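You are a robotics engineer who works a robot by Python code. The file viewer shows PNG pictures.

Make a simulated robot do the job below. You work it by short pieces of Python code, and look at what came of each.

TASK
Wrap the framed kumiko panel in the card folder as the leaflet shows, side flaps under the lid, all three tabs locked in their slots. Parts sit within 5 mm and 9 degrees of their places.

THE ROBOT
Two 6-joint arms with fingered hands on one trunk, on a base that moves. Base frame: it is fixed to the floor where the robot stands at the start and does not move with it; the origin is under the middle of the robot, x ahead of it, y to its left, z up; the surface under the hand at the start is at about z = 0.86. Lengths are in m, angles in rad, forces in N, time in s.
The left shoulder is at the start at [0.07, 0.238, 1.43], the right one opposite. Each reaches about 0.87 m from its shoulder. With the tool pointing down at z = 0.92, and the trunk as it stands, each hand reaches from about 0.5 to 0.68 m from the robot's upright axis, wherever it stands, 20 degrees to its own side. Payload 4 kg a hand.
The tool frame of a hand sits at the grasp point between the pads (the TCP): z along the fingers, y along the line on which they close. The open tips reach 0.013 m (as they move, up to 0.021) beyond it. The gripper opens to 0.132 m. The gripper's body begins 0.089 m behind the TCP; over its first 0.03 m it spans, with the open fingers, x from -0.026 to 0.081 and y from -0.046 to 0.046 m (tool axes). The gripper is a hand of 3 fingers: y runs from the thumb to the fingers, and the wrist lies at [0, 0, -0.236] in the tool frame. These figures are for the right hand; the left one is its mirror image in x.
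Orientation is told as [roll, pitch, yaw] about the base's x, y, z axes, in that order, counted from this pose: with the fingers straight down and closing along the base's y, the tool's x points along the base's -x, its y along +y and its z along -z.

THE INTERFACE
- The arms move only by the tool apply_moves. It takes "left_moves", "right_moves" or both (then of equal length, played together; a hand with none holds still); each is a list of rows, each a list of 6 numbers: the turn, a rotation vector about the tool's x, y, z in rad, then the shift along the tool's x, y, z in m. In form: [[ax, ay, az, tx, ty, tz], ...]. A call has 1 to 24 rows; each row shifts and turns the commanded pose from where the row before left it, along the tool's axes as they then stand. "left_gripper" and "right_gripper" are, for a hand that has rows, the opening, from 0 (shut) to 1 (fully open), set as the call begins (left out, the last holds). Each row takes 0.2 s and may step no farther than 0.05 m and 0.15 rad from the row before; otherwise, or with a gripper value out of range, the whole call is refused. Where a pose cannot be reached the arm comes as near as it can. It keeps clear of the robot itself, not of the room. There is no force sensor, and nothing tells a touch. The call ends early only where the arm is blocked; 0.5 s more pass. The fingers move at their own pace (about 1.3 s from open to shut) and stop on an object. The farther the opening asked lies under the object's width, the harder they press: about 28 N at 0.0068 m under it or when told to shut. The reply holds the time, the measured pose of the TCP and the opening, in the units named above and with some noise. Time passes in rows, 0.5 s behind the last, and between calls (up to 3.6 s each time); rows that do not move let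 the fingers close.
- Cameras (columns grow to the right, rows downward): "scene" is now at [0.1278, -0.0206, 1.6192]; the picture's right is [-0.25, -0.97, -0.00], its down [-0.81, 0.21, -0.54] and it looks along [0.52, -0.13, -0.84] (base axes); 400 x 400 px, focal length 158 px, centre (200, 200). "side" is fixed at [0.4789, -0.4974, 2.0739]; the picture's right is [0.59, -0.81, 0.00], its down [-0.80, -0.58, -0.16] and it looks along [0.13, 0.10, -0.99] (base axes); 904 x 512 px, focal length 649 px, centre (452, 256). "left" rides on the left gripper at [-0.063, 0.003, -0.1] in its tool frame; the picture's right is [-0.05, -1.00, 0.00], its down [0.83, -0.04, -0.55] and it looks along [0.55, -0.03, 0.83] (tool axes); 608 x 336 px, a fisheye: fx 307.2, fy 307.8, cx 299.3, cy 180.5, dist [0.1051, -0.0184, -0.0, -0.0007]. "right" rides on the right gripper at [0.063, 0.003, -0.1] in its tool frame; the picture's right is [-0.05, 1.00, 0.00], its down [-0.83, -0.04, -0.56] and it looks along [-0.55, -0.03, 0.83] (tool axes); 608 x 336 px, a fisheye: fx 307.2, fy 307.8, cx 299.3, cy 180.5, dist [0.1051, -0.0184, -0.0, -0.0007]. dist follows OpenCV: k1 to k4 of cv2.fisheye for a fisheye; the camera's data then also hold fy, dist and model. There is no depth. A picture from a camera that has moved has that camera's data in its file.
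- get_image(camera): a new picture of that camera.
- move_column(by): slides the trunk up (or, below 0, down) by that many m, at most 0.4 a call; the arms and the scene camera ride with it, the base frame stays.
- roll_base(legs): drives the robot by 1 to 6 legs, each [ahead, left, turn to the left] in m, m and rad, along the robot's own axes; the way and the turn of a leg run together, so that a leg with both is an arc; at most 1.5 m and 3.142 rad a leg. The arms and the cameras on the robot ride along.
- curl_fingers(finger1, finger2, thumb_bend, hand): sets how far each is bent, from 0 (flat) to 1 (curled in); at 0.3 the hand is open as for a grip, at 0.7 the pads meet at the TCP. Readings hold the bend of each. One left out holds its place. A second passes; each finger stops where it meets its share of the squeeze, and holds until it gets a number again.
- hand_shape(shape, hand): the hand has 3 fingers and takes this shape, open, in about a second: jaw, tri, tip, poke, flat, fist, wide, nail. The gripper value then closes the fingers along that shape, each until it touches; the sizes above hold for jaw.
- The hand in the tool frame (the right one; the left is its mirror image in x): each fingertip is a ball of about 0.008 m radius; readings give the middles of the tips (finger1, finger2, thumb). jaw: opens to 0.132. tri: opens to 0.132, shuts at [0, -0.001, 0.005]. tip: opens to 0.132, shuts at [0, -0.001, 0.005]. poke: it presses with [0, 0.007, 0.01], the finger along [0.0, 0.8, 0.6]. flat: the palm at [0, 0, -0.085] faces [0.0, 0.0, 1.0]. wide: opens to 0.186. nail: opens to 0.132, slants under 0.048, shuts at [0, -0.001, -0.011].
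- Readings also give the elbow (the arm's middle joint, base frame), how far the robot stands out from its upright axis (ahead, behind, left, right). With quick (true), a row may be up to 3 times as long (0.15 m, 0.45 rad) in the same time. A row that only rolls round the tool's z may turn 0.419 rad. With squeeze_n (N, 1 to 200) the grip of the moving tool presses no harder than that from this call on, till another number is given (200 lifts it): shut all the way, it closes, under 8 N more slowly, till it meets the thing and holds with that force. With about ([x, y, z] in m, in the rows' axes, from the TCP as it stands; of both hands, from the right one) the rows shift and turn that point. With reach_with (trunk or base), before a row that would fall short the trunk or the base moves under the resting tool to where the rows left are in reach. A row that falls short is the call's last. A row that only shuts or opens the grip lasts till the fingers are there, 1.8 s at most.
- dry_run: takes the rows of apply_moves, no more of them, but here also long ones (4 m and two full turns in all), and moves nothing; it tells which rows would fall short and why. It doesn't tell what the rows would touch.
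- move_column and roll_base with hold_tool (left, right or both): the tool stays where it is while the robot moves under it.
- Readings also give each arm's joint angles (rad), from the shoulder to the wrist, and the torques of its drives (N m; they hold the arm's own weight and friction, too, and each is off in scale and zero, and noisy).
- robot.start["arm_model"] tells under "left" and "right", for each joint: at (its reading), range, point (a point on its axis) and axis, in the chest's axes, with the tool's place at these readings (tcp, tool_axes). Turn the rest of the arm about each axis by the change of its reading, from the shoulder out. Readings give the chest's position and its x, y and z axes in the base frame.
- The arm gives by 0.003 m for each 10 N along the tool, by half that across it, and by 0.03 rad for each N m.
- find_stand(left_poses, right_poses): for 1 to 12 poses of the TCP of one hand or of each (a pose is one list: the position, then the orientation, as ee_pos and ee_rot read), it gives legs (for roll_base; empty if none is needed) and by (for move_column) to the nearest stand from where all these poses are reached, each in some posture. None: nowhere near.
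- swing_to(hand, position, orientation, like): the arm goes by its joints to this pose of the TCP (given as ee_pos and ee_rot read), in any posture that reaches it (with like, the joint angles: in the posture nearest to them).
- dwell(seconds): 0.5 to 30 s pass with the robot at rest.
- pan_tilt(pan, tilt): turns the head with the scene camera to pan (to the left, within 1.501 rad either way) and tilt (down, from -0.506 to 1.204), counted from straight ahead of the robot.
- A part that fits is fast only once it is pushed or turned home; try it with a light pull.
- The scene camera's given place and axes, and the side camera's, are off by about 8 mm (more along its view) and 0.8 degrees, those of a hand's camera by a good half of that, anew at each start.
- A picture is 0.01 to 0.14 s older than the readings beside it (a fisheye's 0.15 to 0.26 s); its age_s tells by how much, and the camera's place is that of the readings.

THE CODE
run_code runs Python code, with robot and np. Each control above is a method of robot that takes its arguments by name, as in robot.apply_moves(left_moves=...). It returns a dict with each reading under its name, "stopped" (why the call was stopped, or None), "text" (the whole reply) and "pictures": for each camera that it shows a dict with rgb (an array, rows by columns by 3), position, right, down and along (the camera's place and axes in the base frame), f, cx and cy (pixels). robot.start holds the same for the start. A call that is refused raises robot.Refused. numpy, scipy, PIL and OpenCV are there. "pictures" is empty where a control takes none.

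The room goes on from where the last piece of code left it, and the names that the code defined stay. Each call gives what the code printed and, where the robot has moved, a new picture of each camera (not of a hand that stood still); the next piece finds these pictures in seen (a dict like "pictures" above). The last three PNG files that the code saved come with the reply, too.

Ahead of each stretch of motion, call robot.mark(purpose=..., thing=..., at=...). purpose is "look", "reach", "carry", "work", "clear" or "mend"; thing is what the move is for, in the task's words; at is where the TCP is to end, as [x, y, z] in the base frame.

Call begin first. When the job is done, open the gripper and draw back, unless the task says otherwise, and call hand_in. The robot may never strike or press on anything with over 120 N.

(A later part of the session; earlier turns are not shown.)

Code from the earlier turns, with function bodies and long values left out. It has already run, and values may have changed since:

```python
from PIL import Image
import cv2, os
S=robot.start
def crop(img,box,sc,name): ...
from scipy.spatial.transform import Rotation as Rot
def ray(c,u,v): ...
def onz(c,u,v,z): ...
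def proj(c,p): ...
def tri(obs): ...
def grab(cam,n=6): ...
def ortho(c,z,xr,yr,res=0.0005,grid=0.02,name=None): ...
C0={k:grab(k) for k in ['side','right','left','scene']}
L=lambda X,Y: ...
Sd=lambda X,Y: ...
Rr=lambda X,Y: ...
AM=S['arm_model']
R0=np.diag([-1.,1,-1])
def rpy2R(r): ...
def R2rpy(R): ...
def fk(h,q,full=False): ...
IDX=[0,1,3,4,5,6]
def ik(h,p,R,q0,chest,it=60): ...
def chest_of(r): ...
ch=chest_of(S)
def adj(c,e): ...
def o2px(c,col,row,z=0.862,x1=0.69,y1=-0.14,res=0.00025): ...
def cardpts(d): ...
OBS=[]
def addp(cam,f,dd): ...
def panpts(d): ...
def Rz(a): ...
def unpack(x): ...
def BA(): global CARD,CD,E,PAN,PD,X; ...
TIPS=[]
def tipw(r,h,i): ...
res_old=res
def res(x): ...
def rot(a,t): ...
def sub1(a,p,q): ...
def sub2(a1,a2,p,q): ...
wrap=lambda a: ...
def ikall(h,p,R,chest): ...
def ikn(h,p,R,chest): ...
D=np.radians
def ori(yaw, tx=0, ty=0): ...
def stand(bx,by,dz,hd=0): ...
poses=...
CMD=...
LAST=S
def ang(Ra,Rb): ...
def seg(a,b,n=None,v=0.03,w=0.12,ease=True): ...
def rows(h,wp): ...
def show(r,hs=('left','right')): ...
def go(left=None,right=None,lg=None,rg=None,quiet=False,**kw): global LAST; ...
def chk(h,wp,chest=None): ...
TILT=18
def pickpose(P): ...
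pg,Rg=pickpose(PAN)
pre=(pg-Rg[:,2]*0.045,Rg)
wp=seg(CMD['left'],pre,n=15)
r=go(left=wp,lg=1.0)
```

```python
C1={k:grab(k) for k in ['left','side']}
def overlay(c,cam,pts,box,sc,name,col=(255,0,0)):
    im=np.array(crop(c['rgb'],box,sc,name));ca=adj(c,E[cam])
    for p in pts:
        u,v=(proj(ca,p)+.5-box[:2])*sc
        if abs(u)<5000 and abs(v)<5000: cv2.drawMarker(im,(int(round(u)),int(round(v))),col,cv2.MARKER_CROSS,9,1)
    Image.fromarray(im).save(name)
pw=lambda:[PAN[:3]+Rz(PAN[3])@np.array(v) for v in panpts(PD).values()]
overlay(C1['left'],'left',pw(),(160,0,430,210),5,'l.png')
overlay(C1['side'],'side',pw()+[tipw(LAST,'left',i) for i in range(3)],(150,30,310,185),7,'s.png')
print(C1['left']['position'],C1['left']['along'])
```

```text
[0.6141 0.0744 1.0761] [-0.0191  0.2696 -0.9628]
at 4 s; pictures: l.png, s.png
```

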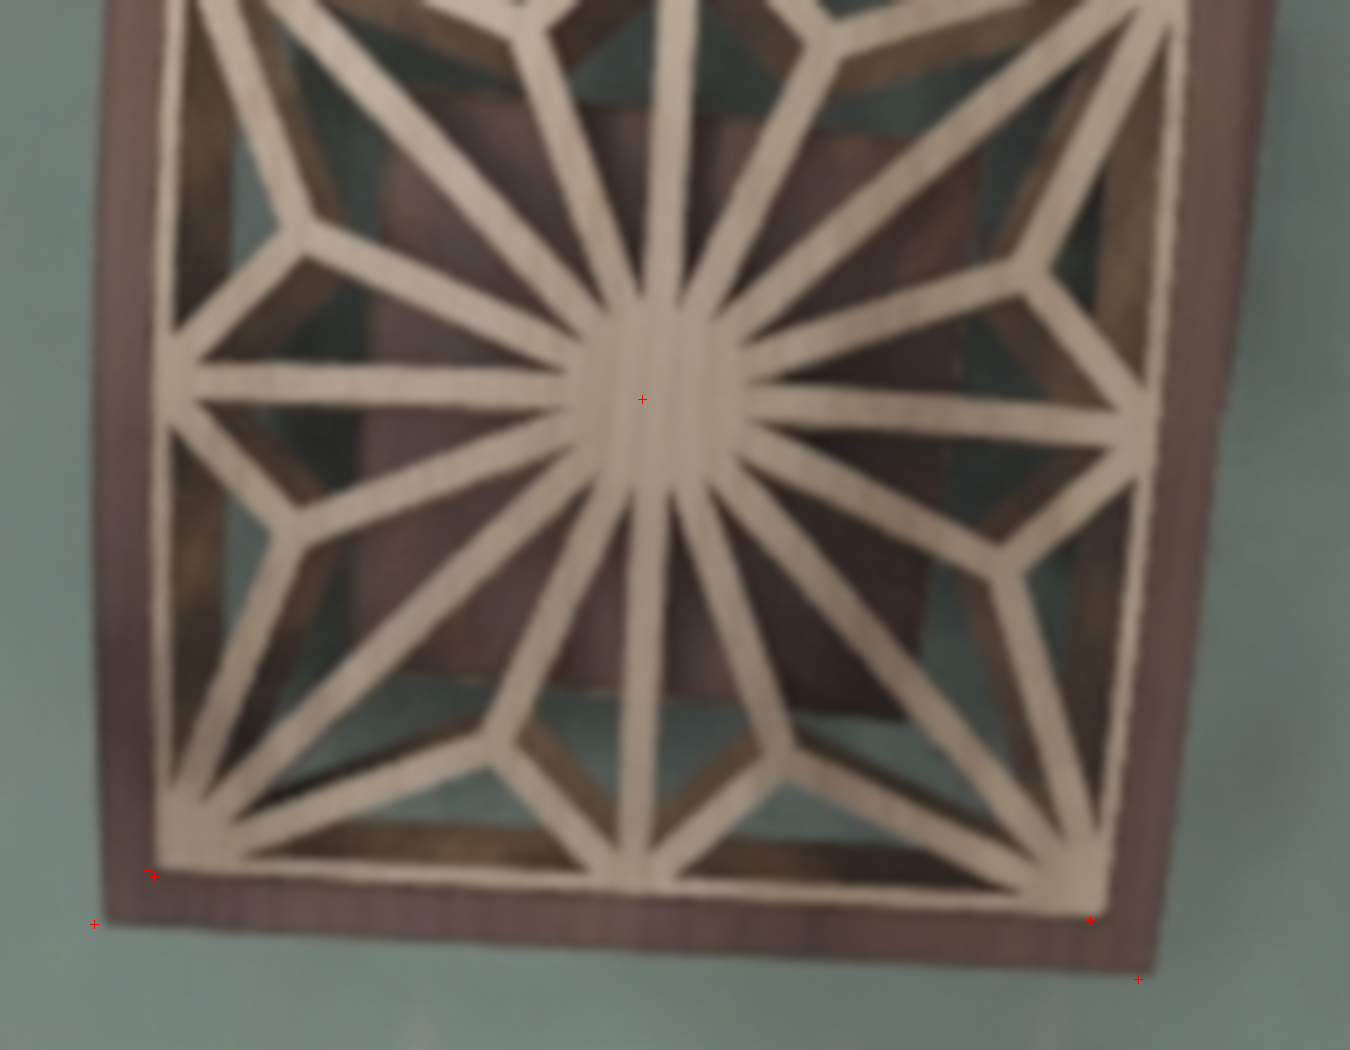

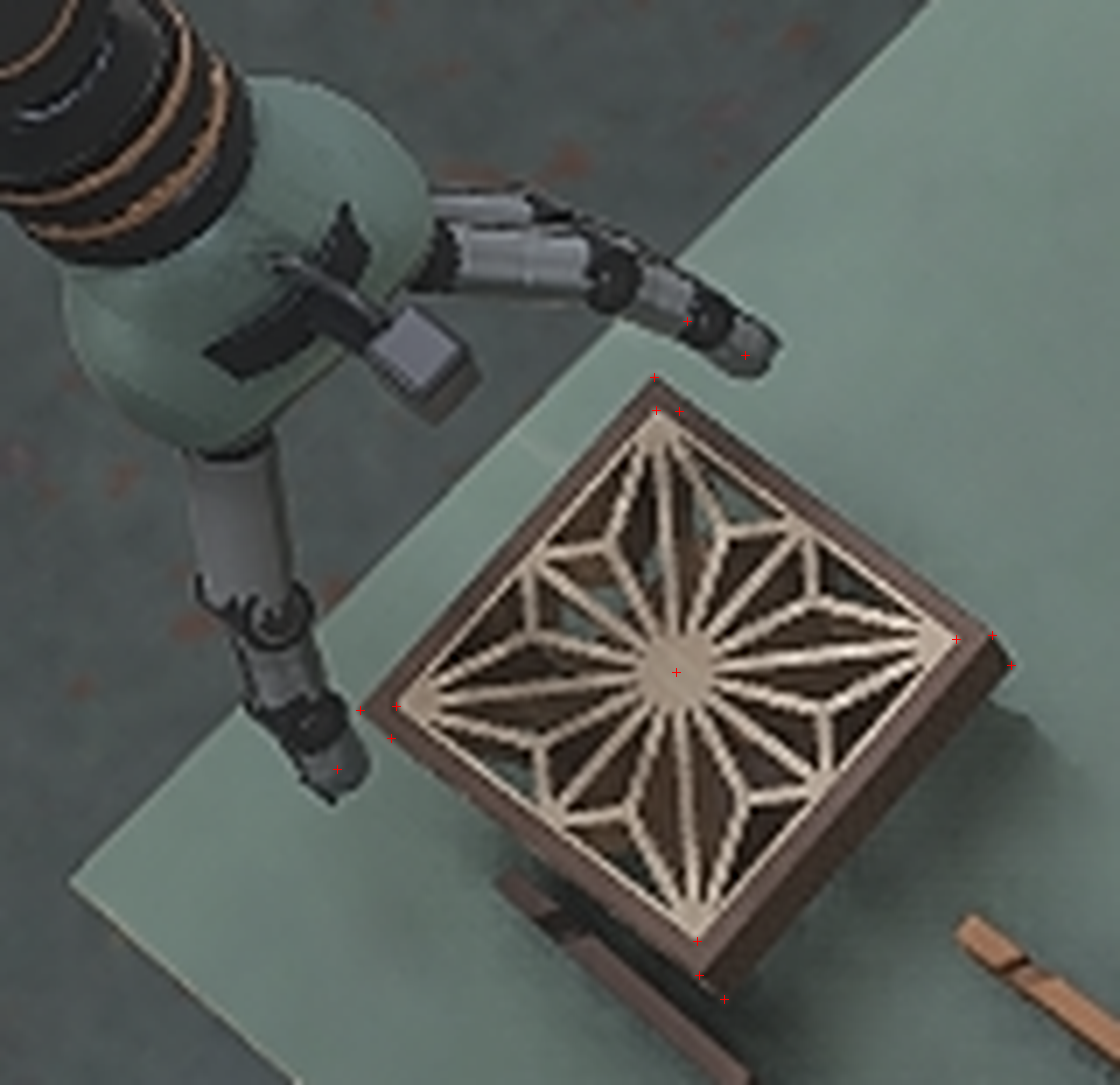

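```python
addp('left',lambda X,Y:(C1['left'],160+X/5,Y/5),dict(C=(657,393),iFL=(157,866),iNL=(1106,914),oFL=(104,922),oNL=(1155,975)))
TIPS.append(('side',C1['side'],tipw(LAST,'left',2),np.array([150+336/7-.5,30+765/7-.5])))
TIPS.append(('right',S['pictures']['right'],tipw(S,'right',2),np.array([70+475/8-.5,130+335/8-.5])))
BA()
pg,Rg=pickpose(PAN);print(pg)
off=np.array([.0015,-.001,.0004])
robot.mark(purpose='reach',thing='framed kumiko panel',at=pg.tolist())
r=go(left=seg(CMD['left'],(pg+off,Rg),n=5))
C2={k:grab(k,3) for k in ['left','side']}
overlay(C2['side'],'side',pw()+[tipw(LAST,'left',i) for i in range(3)],(150,30,310,185),7,'s.png')
```

```text
{'left': array([ 0.0049,  0.0048, -0.0088, -0.0005,  0.0046, -0.0071]), 'right': array([ 0.0005,  0.0011, -0.0012, -0.0053,  0.0056, -0.0047]), 'side': array([ 0.002 ,  0.0006, -0.0035,  0.0034,  0.0017,  0.0072])} 
card [ 0.5765 -0.2979  0.8631  0.0185] [0.0011 0.0007 0.0012 0.0028] [0.0637 0.0634 0.027  0.0454 0.0308 0.0142] 
panel [ 0.6108  0.0676  0.9246 -0.035 ] [0.0003 0.0002 0.001  0.0029] [0.0594 0.0527 0.0217] rms 0.7584746844538585
[0.6115 0.089  0.9207]
t 5.6 stopped None chest [0.0038, -0.0015, 1.4286]
left [0.6114 0.0881 0.9192] err mm [-1.6  0.1 -1.9] rot err [-0.002  0.001 -0.   ] w 0.1321 bend [0.3, 0.3, 0.3] 
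   tips [[-0.0115, 0.0749, 0.0047], [0.0123, 0.0742, 0.0055], [-0.0007, -0.0748, 0.0039]] 
   q [0.721, -0.131, 0.0, 0.737, 0.22, -1.445, 0.024] tq [17.47, -0.76, 0.91, 5.95, 0.61, 0.06, -0.12]
at 6 s; pictures: scene, left, side, s.png
```

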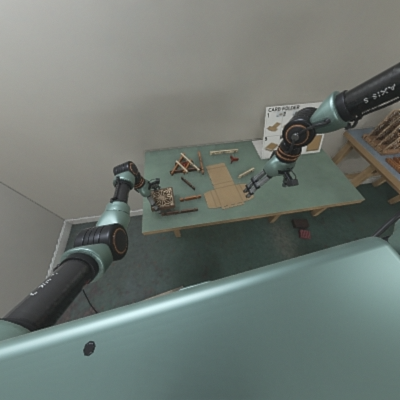

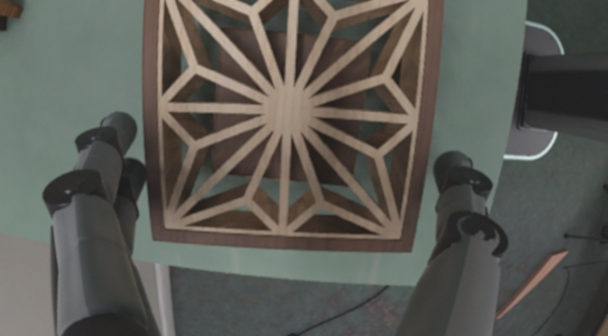

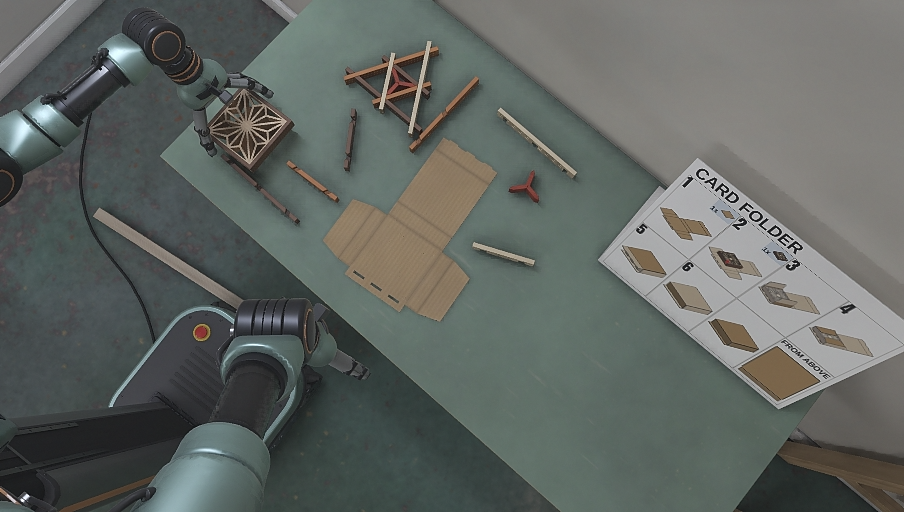

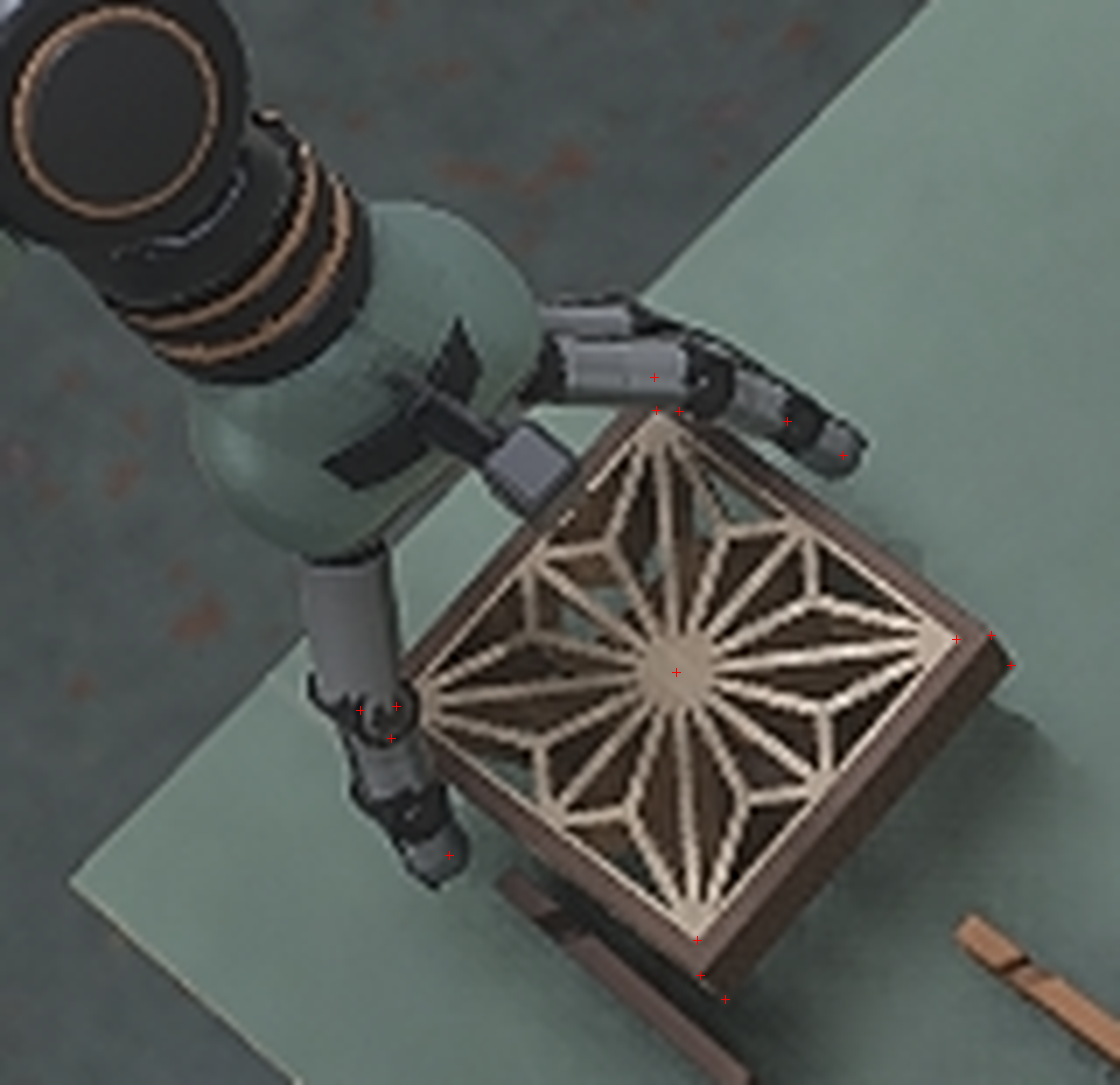

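```python
p,R=CMD['left'];p=p+[0,0,.002]
r=go(left=[(p,R)]*3,lg=0.80,squeeze_n=20)
GR=r;C3={k:grab(k,3) for k in ['left','side']}
print(r['left_width'])
if 0.112<r['left_width']<0.124:
    robot.mark(purpose='carry',thing='framed kumiko panel',at=[.577,-.278,.881])
    r=go(left=seg(CMD['left'],(p+[-.005,-.01,.045],R),n=5))
    C4={k:grab(k,3) for k in ['left','side']}
    Image.fromarray(np.vstack([C3['left']['rgb'],C4['left']['rgb']])).resize((1216,1344)).save('l.png')
```

```text
t 6.6 stopped None chest [0.0038, -0.0013, 1.4286]
left [0.6121 0.0883 0.9235] err mm [-0.9  0.3  0.4] rot err [-0.002  0.001 -0.   ] w 0.12 bend [0.35, 0.35, 0.34] 
   tips [[-0.0124, 0.0661, 0.0053], [0.0117, 0.0658, 0.0068], [0.0007, -0.0658, 0.0058]] 
   q [0.716, -0.131, 0.0, 0.756, 0.218, -1.457, 0.028] tq [17.26, -1.12, 0.83, 5.71, 0.61, 0.03, -0.08]
0.12
t 8.1 stopped None chest [0.0039, -0.0016, 1.4285]
left [0.6058 0.0777 0.9683] err mm [-2.2 -0.3  0.2] rot err [-0.002 -0.001  0.   ] w 0.1185 bend [0.35, 0.35, 0.35] 
   tips [[-0.0124, 0.0661, 0.0053], [0.0117, 0.0658, 0.0068], [-0.0004, -0.0655, 0.0053]] 
   q [0.67, -0.164, 0.0, 0.972, 0.187, -1.621, 0.079] tq [17.49, -1.08, 0.99, 6.83, 0.7, -0.05, -0.1]
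at 8 s; pictures: scene, left, side, l.png
```

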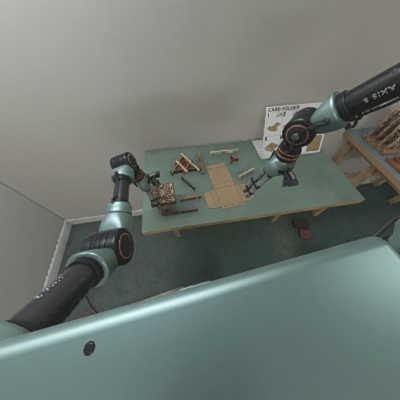

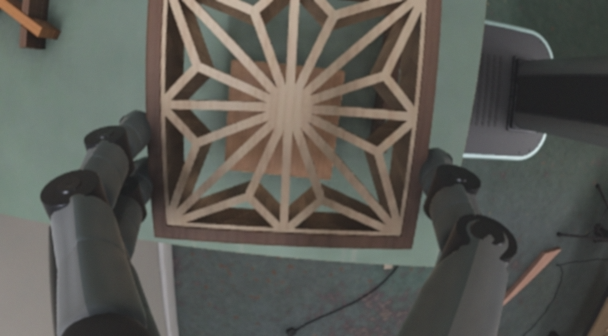

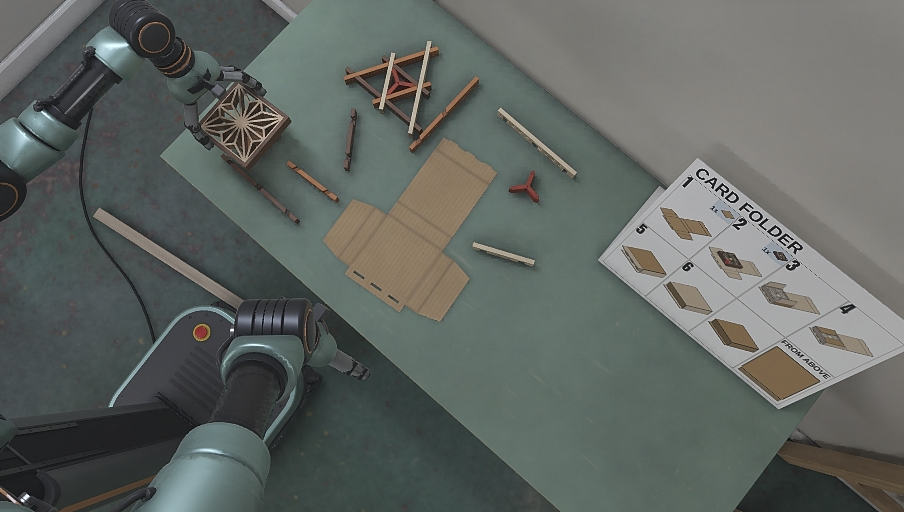

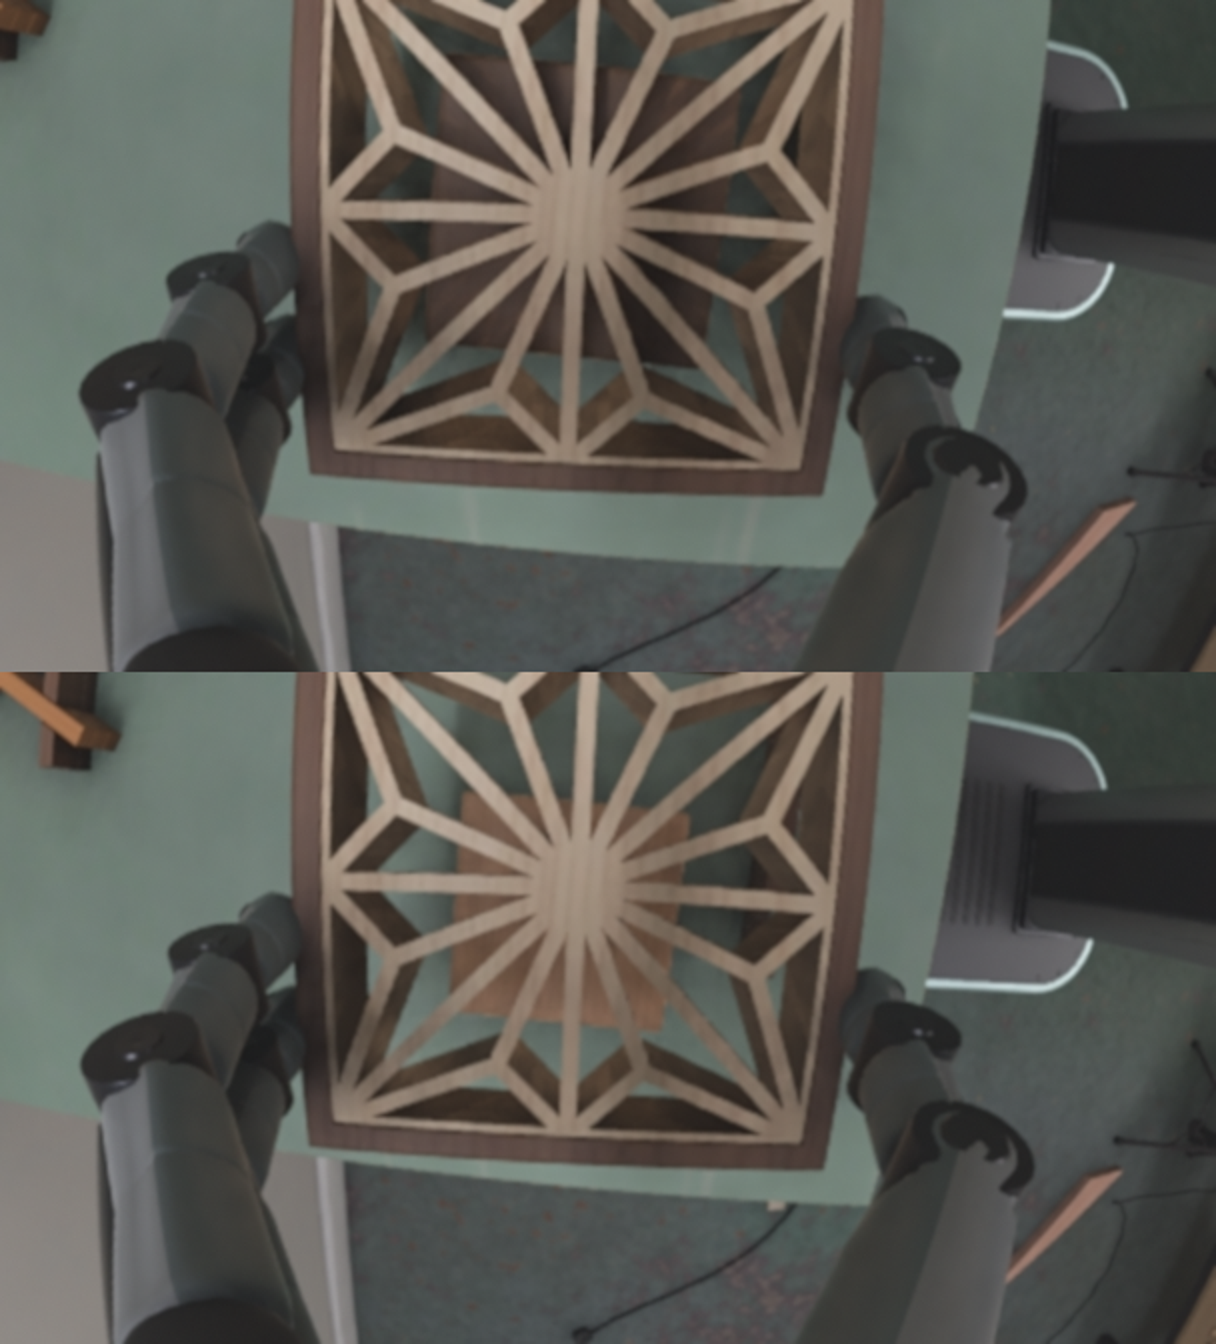

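```python
def base_of(r): 
    x,y,a=r['robot x, y, heading'];return np.array([x,y,0]),Rz(a)
def roll(legs,**kw):
    global LAST
    b0=base_of(LAST);r=robot.roll_base(legs=legs,**kw);b1=base_of(r);LAST=r
    for h in CMD:
        if kw.get('hold_tool') in (h,'both'):continue
        p,R=CMD[h];G=b1[1]@b0[1].T;CMD[h]=(b1[0]+G@(p-b0[0]),G@R)
    show(r);print(r['robot x, y, heading']);return r
robot.mark(purpose='carry',thing='framed kumiko panel',at=[.577,-.278,.881])
r=roll([[0,-.15,0],[.085,-.17,0]])
```

```text
t 10.8 stopped None chest [0.0859, -0.3191, 1.4292]
left [ 0.6884 -0.2415  0.9689] err mm [-3.6  5.   0.8] rot err [-0.002 -0.001  0.003] w 0.1185 bend [0.35, 0.35, 0.35] 
   tips [[-0.0124, 0.0661, 0.0053], [0.0117, 0.0658, 0.0068], [-0.0004, -0.0655, 0.0053]] 
   q [0.672, -0.162, 0.0, 0.97, 0.185, -1.623, 0.077] tq [17.83, -2.9, 0.88, 6.37, 0.57, 0.11, -0.02]
right [ 0.4794 -0.6528  1.1591] err mm [-1.2  1.5  2.6] rot err [-0.003 -0.002  0.002] w 0.132 bend [0.3, 0.3, 0.3] 
   tips [[0.0129, 0.0742, 0.0047], [-0.0124, 0.0734, 0.004], [0.0, -0.0753, 0.0041]] 
   q [-0.499, 2.499, 0.0, 2.213, -1.087, 0.635, 2.217] tq [9.17, 4.98, 0.08, -2.36, -0.15, 0.12, -0.04]
[0.084, -0.3232, -0.003]
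at 11 s; pictures: scene, right, left, side
```

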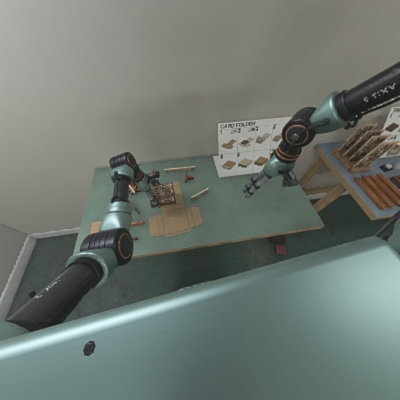

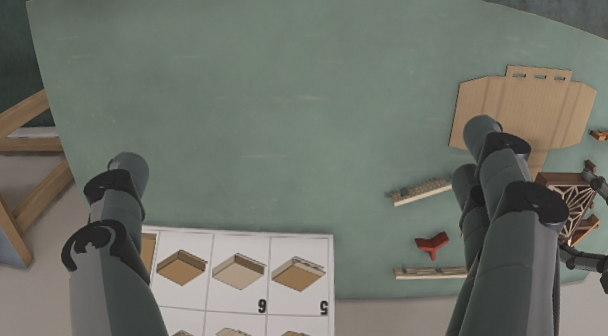

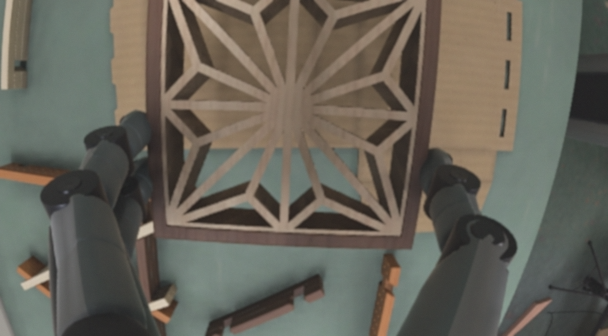

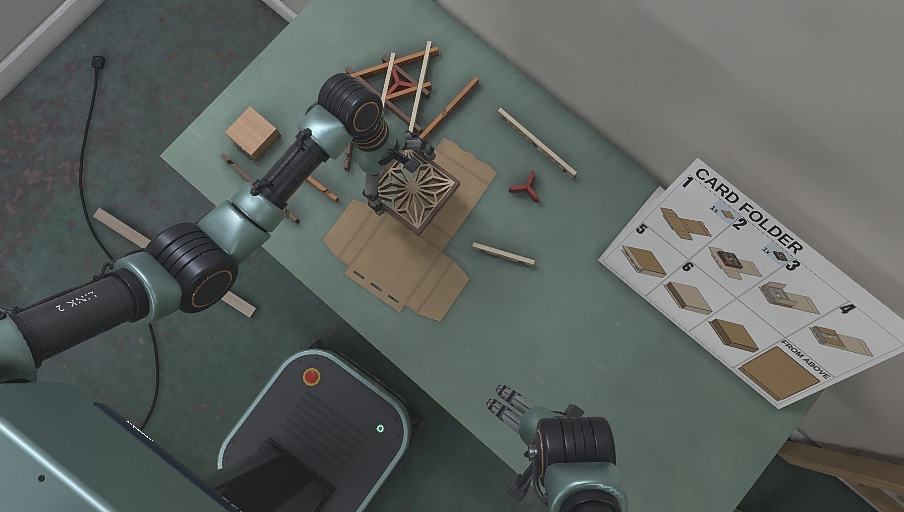

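```python
C5={k:grab(k,6) for k in ['left','side','right']}
im=crop(C5['right']['rgb'],(140,225,345,336),6,'r.png').rotate(180);im.save('r.png')
cw=lambda:[CARD[:3]+Rz(CARD[3])@np.r_[v,0] for v in cardpts(CD).values()]
overlay(C5['left'],'left',cw(),(400,0,540,170),7,'l.png')
overlay(C5['right'],'right',cw(),(435,50,608,170),7,'s.png')
print(C5['left']['position'],C5['right']['position'])
```

```text
[ 0.6907 -0.2702  1.0819] [ 0.4162 -0.6492  1.2577]
at 11 s; pictures: r.png, l.png, s.png
```

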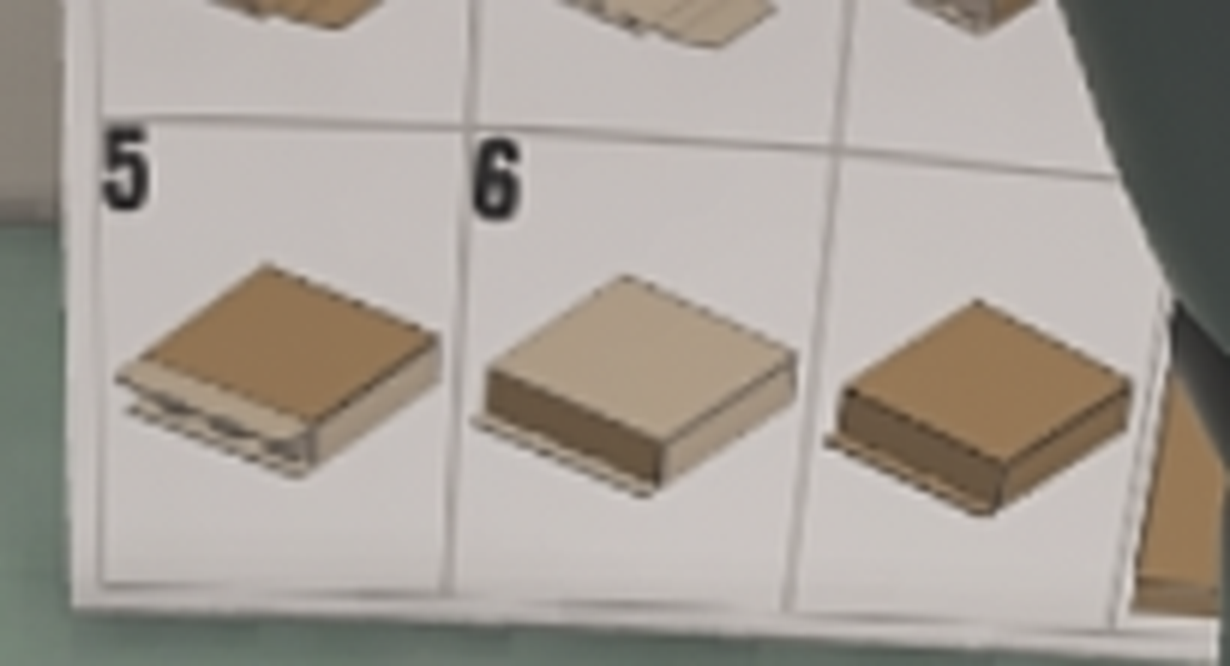

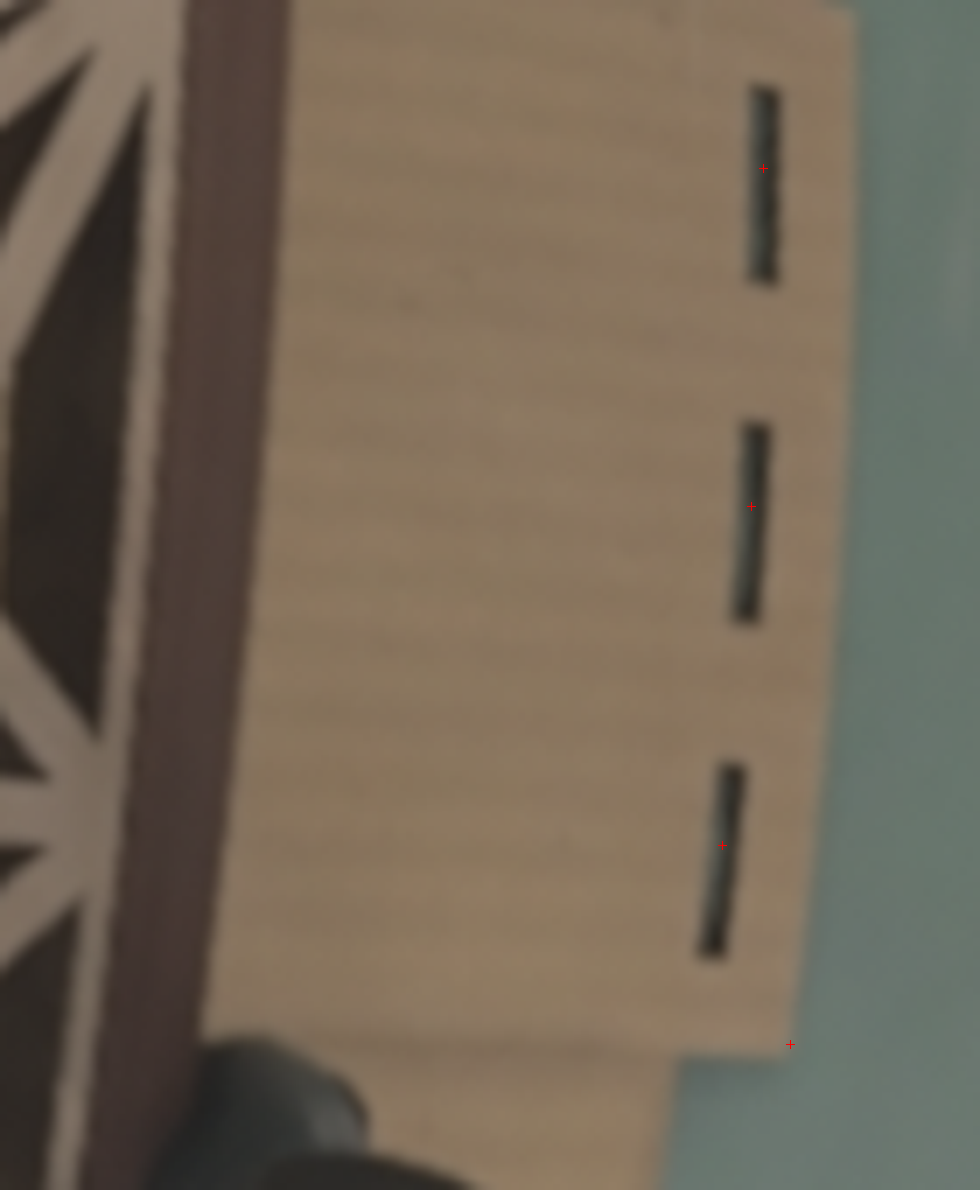

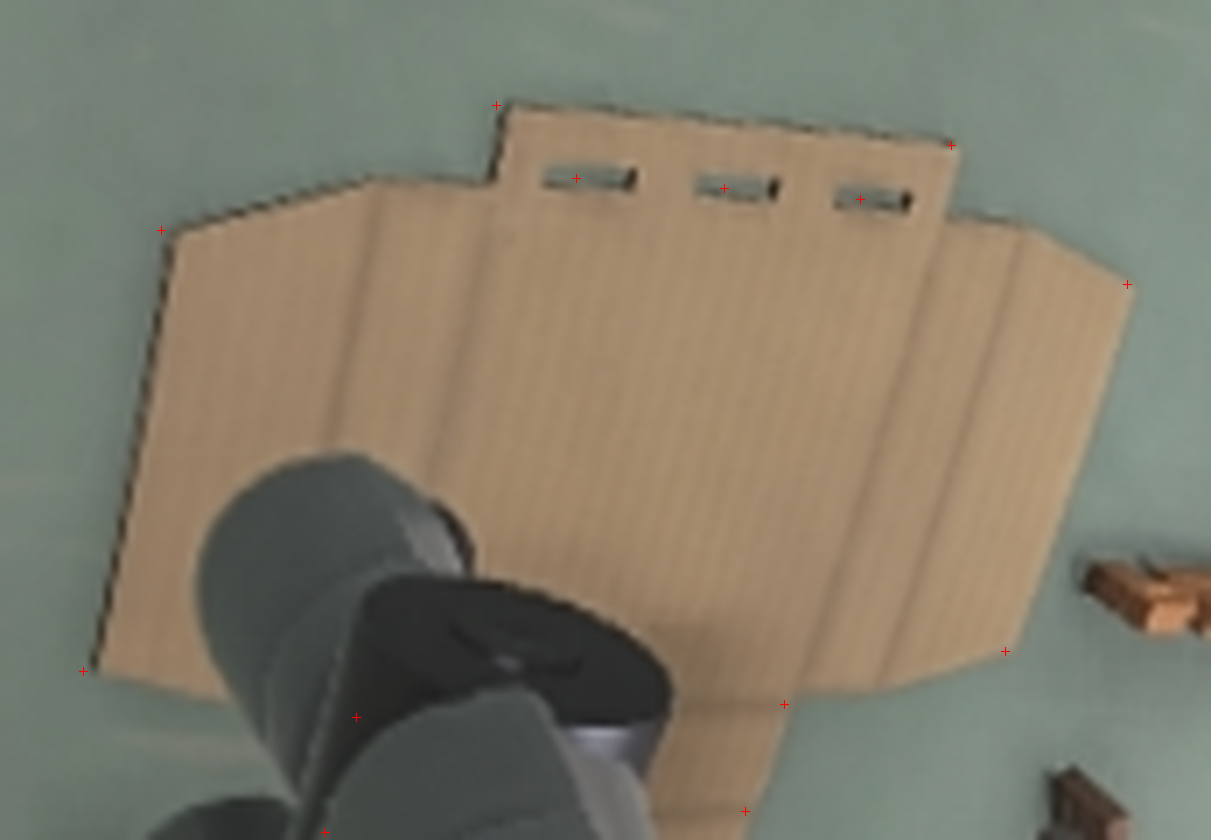

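```python
def addc(cam,c,box,sc,dd):
    for k,p in dd.items(): OBS.append((cam,c,'card',k,np.array([box[0]+p[0]/sc-.5,box[1]+p[1]/sc-.5])))
addc('left',C5['left'],(400,0),7,dict(s3=(765,186),s2=(751,523),s1=(723,862),lipL=(790,1058),lipR=(858,10)))
addc('right',C5['right'],(435,50),7,dict(lipR=(512,106),lipL=(960,147),s3=(589,179),s2=(736,189),s1=(873,200),RN=(177,233),RF=(98,671),LN=(1135,287),LF=(1014,652),bL=(792,706),cL=(753,812)))
BA()
def meas(h,r=None): r=r or LAST;return np.array(r[h+'_ee_pos']),rpy2R(r[h+'_ee_rot'])
def sync(h): CMD[h]=meas(h)
sync('left');sync('right')
pg_,Rg_=meas('left',GR)
PH=(Rg_.T@(PAN[:3]-pg_),Rg_.T@Rz(PAN[3]))   # panel top centre and axes in the tool frame
def placepose(dz,d=(0,0)):
    R=Rz(CARD[3])@PH[1].T;return CARD[:3]+[d[0],d[1],PD[2]+dz]-R@PH[0],R
hov=placepose(.012);print(hov[0])
p0=CMD['left'][0];wp=seg(CMD['left'],hov,n=9)
wp=[(p+[0,0,.02*np.sin(np.pi*(i+1)/9)],R) for i,(p,R) in enumerate(wp)];chk('left',wp)
robot.mark(purpose='carry',thing='framed kumiko panel',at=placepose(0)[0].tolist())
r=go(left=wp)
C6={k:grab(k,6) for k in ['left','side','right']}
def heldpts():
    p,R=meas('left');return [p+R@(PH[0]+PH[1]@np.array(v)) for v in panpts(PD).values()]
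overlay(C6['left'],'left',cw()+heldpts(),(110,0,500,336),3.4,'l.png')
overlay(C6['side'],'side',cw()+heldpts(),(315,185,480,330),8,'s.png')
overlay(C6['right'],'right',cw()+heldpts(),(435,50,608,170),7,'r.png')
```

```text
{'left': array([ 0.0047,  0.0048, -0.009 , -0.001 ,  0.0053, -0.0074]), 'right': array([ 0.0018,  0.0004,  0.0014, -0.0102,  0.0083, -0.0061]), 'side': array([ 0.0009, -0.0001,  0.0036,  0.0047,  0.0009,  0.006 ])} 
card [ 0.5772 -0.2957  0.8651  0.0202] [0.0003 0.0003 0.0008 0.0014] [0.0632 0.063  0.027  0.0448 0.0306 0.0141] 
panel [ 0.6109  0.0677  0.9255 -0.0344] [0.0002 0.0002 0.0009 0.0016] [0.0592 0.0526 0.0215] rms 0.7872532671353168
[ 0.5773 -0.275   0.8967]
left 9 margins [0.23, 0.21, 0.2, 0.18, 0.16, 0.14, 0.13, 0.12, 0.11]
t 12.3 stopped None chest [0.0872, -0.3248, 1.4279]
left [ 0.6374 -0.2594  0.9533] err mm [60.1 15.6 56.6] rot err [-0.     0.001 -0.026] w 0.1185 bend [0.35, 0.35, 0.35] 
   tips [[-0.0124, 0.0661, 0.0053], [0.0117, 0.0658, 0.0068], [-0.0004, -0.0655, 0.0053]] 
   q [0.464, -0.225, 0.0, 1.246, 0.115, -1.689, 0.108] tq [15.48, -2.32, 0.9, 6.13, 0.68, 0.02, -0.08]
at 12 s; pictures: scene, right, left, side, l.png, s.png, r.png
```

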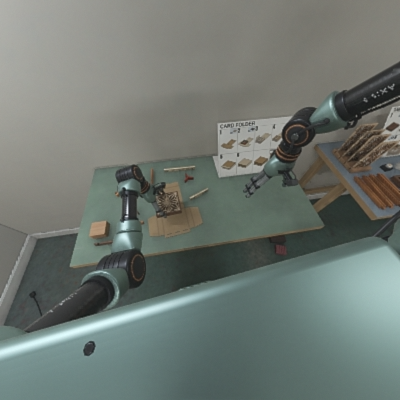

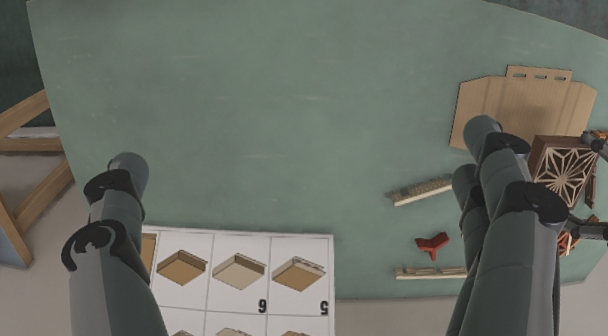

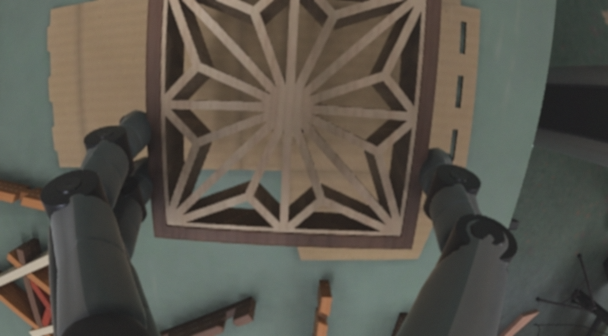

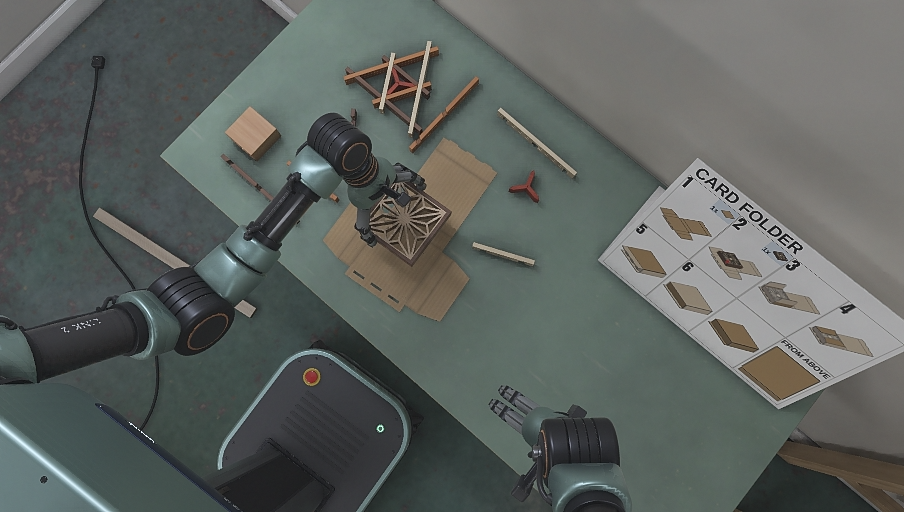

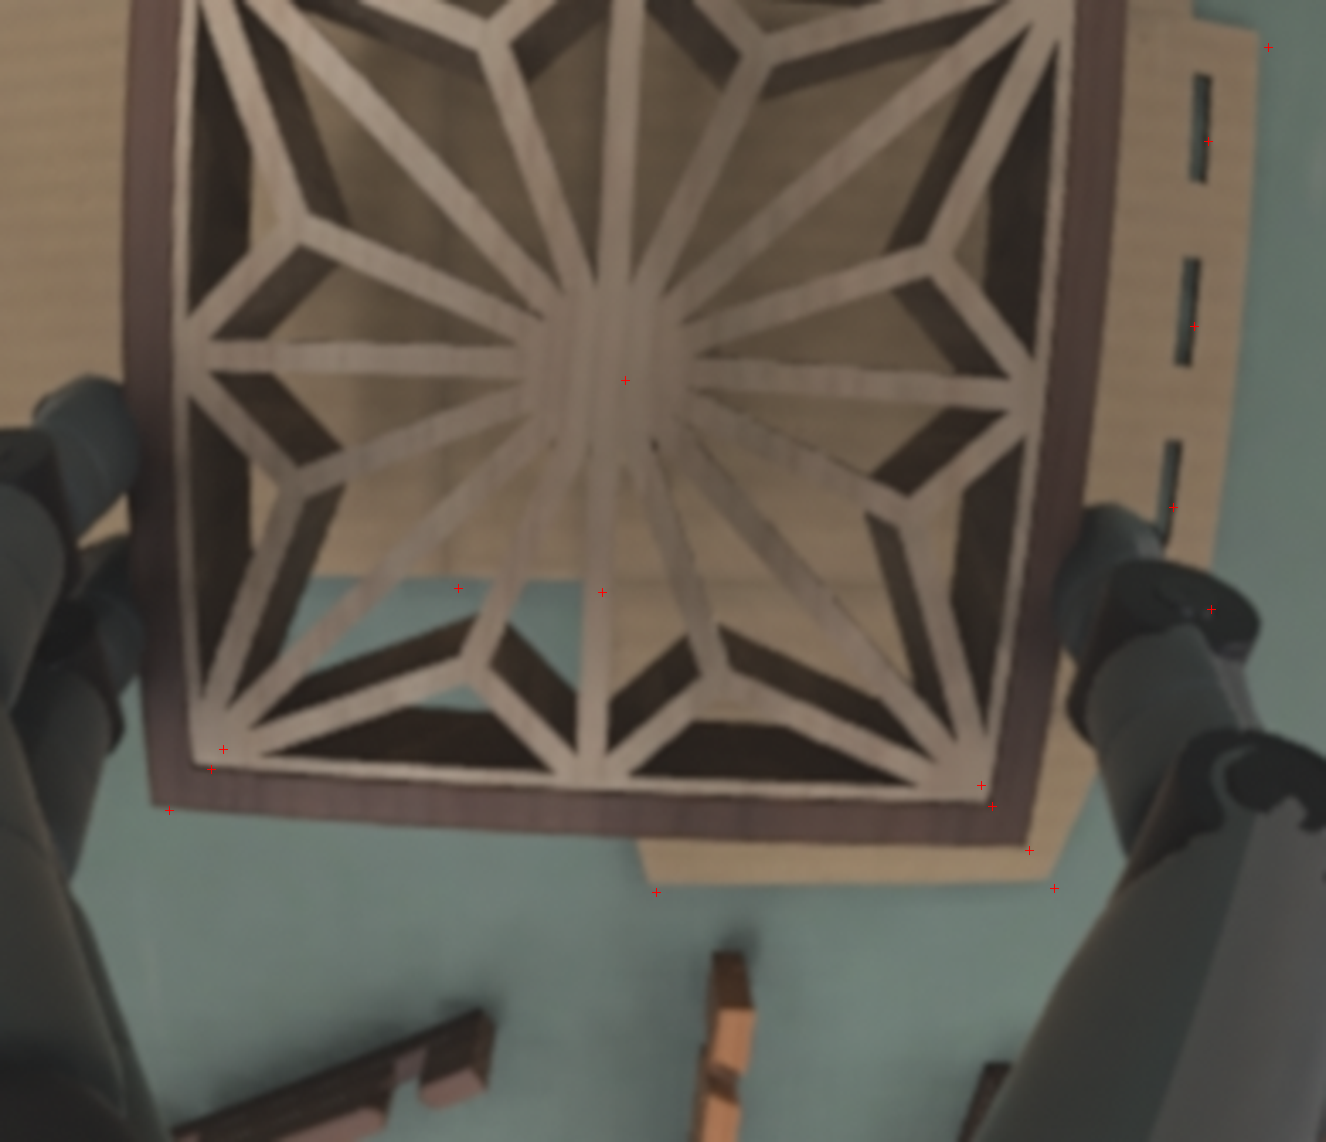

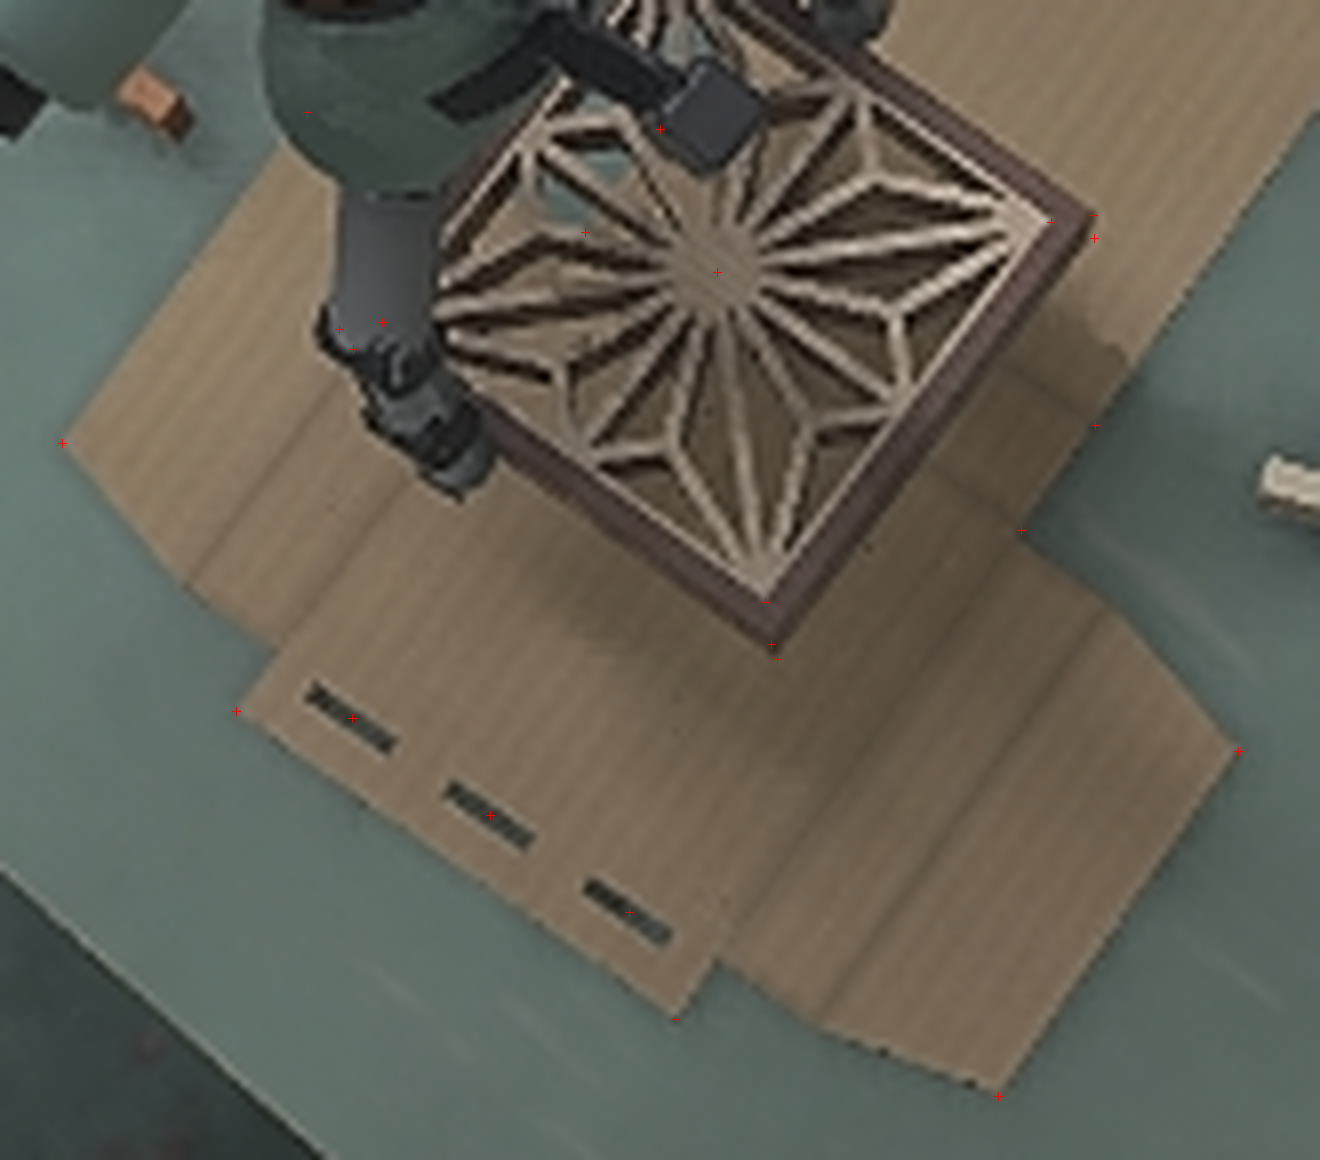

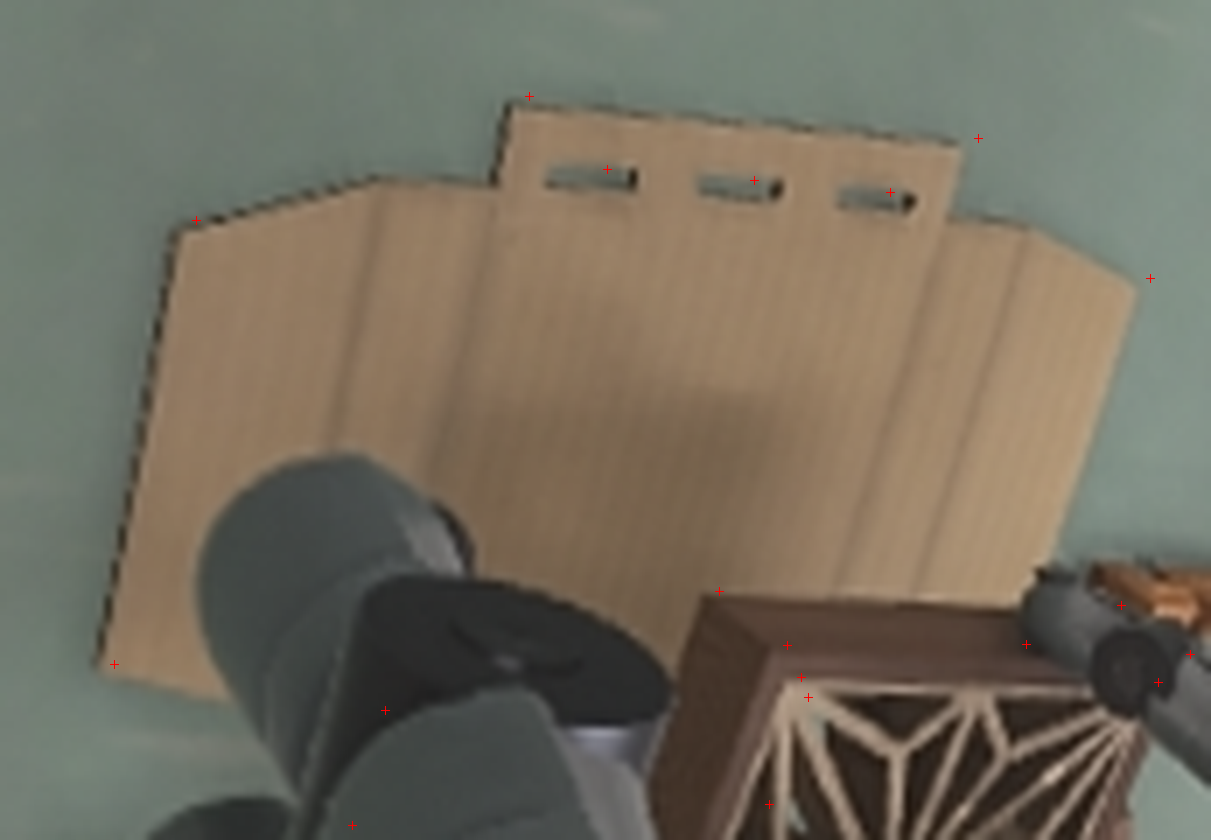

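```python
print(LAST['text']); print({k:v for k,v in LAST.items() if k not in S})
sync('left')
wp=seg(CMD['left'],hov,n=6)
print(robot.dry_run(left_moves=rows('left',wp))['text'])
```

```text
time: 12.3
left_ee_pos: [0.6374, -0.2594, 0.9533]
left_ee_rot: [-0.002, -0.316, -1.577]
left_width: 0.1185
left_shape: jaw
left_bend: [0.35, 0.35, 0.35]
left_fingertips: [[-0.0124, 0.0661, 0.0053], [0.0117, 0.0658, 0.0068], [-0.0004, -0.0655, 0.0053]]
left_joint angles: [0.464, -0.225, 0.0, 1.246, 0.115, -1.689, 0.108]
left_joint torques: [15.48, -2.32, 0.9, 6.13, 0.68, 0.02, -0.08]
left_elbow: [0.3227, -0.1582, 1.1679]
left hand out of reach, approached as far as the arm can: row 5 (row 5: the arm would meet the robot's body; short by 0.013 m and 0.0 rad)
right_ee_pos: [0.4814, -0.6544, 1.1556]
right_ee_rot: [0.002, 0.002, 0.003]
right_width: 0.132
right_shape: jaw
right_bend: [0.3, 0.3, 0.3]
right_fingertips: [[0.0129, 0.0742, 0.0047], [-0.0124, 0.0734, 0.004], [0.0, -0.0753, 0.0041]]
right_joint angles: [-0.501, 2.498, 0.0, 2.21, -1.084, 0.635, 2.213]
right_joint torques: [9.25, 6.16, 0.04, -2.16, 0.01, 0.0, -0.05]
right_elbow: [0.3023, -0.7514, 1.6385]
left joints allow a turn about the tool's z of: [2.967, -2.793]
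trunk travel left (down, up): [-0.875, 0.065]
robot x, y, heading: [0.0843, -0.3236, -0.003]
stands out: [0.632, 0.271, 0.302, 0.507]
chest position: [0.0872, -0.3248, 1.4279]
chest axes: [[1.0, 0.0003, -0.0026], [-0.0003, 1.0, 0.0008], [0.0026, -0.0008, 1.0]]
head pan, tilt: [-0.253, 0.997]
{'left hand out of reach, approached as far as the arm can': "row 5 (row 5: the arm would meet the robot's body; short by 0.013 m and 0.0 rad)", "left joints allow a turn about the tool's z of": [2.967, -2.793]}
left hand would fall short: row 1, 2, 3, 4, 5, 6 (row 1: the arm would meet the robot's body; short by 0.009 m and 0.0 rad; no clear posture reaches the last pose from here; it does with the base -0.071 m ahead and -0.071 to the left; it does with the tool turned by [0.0, 0.244, -0.087] rad about the base axes; with reach_with the robot looks for a place from which the rows are in reach)
left fingertips at the last pose, as now bent (base frame): [[0.643, -0.286, 0.895], [0.642, -0.264, 0.888], [0.51, -0.277, 0.892]]
at 12 s; pictures: scene, side
```

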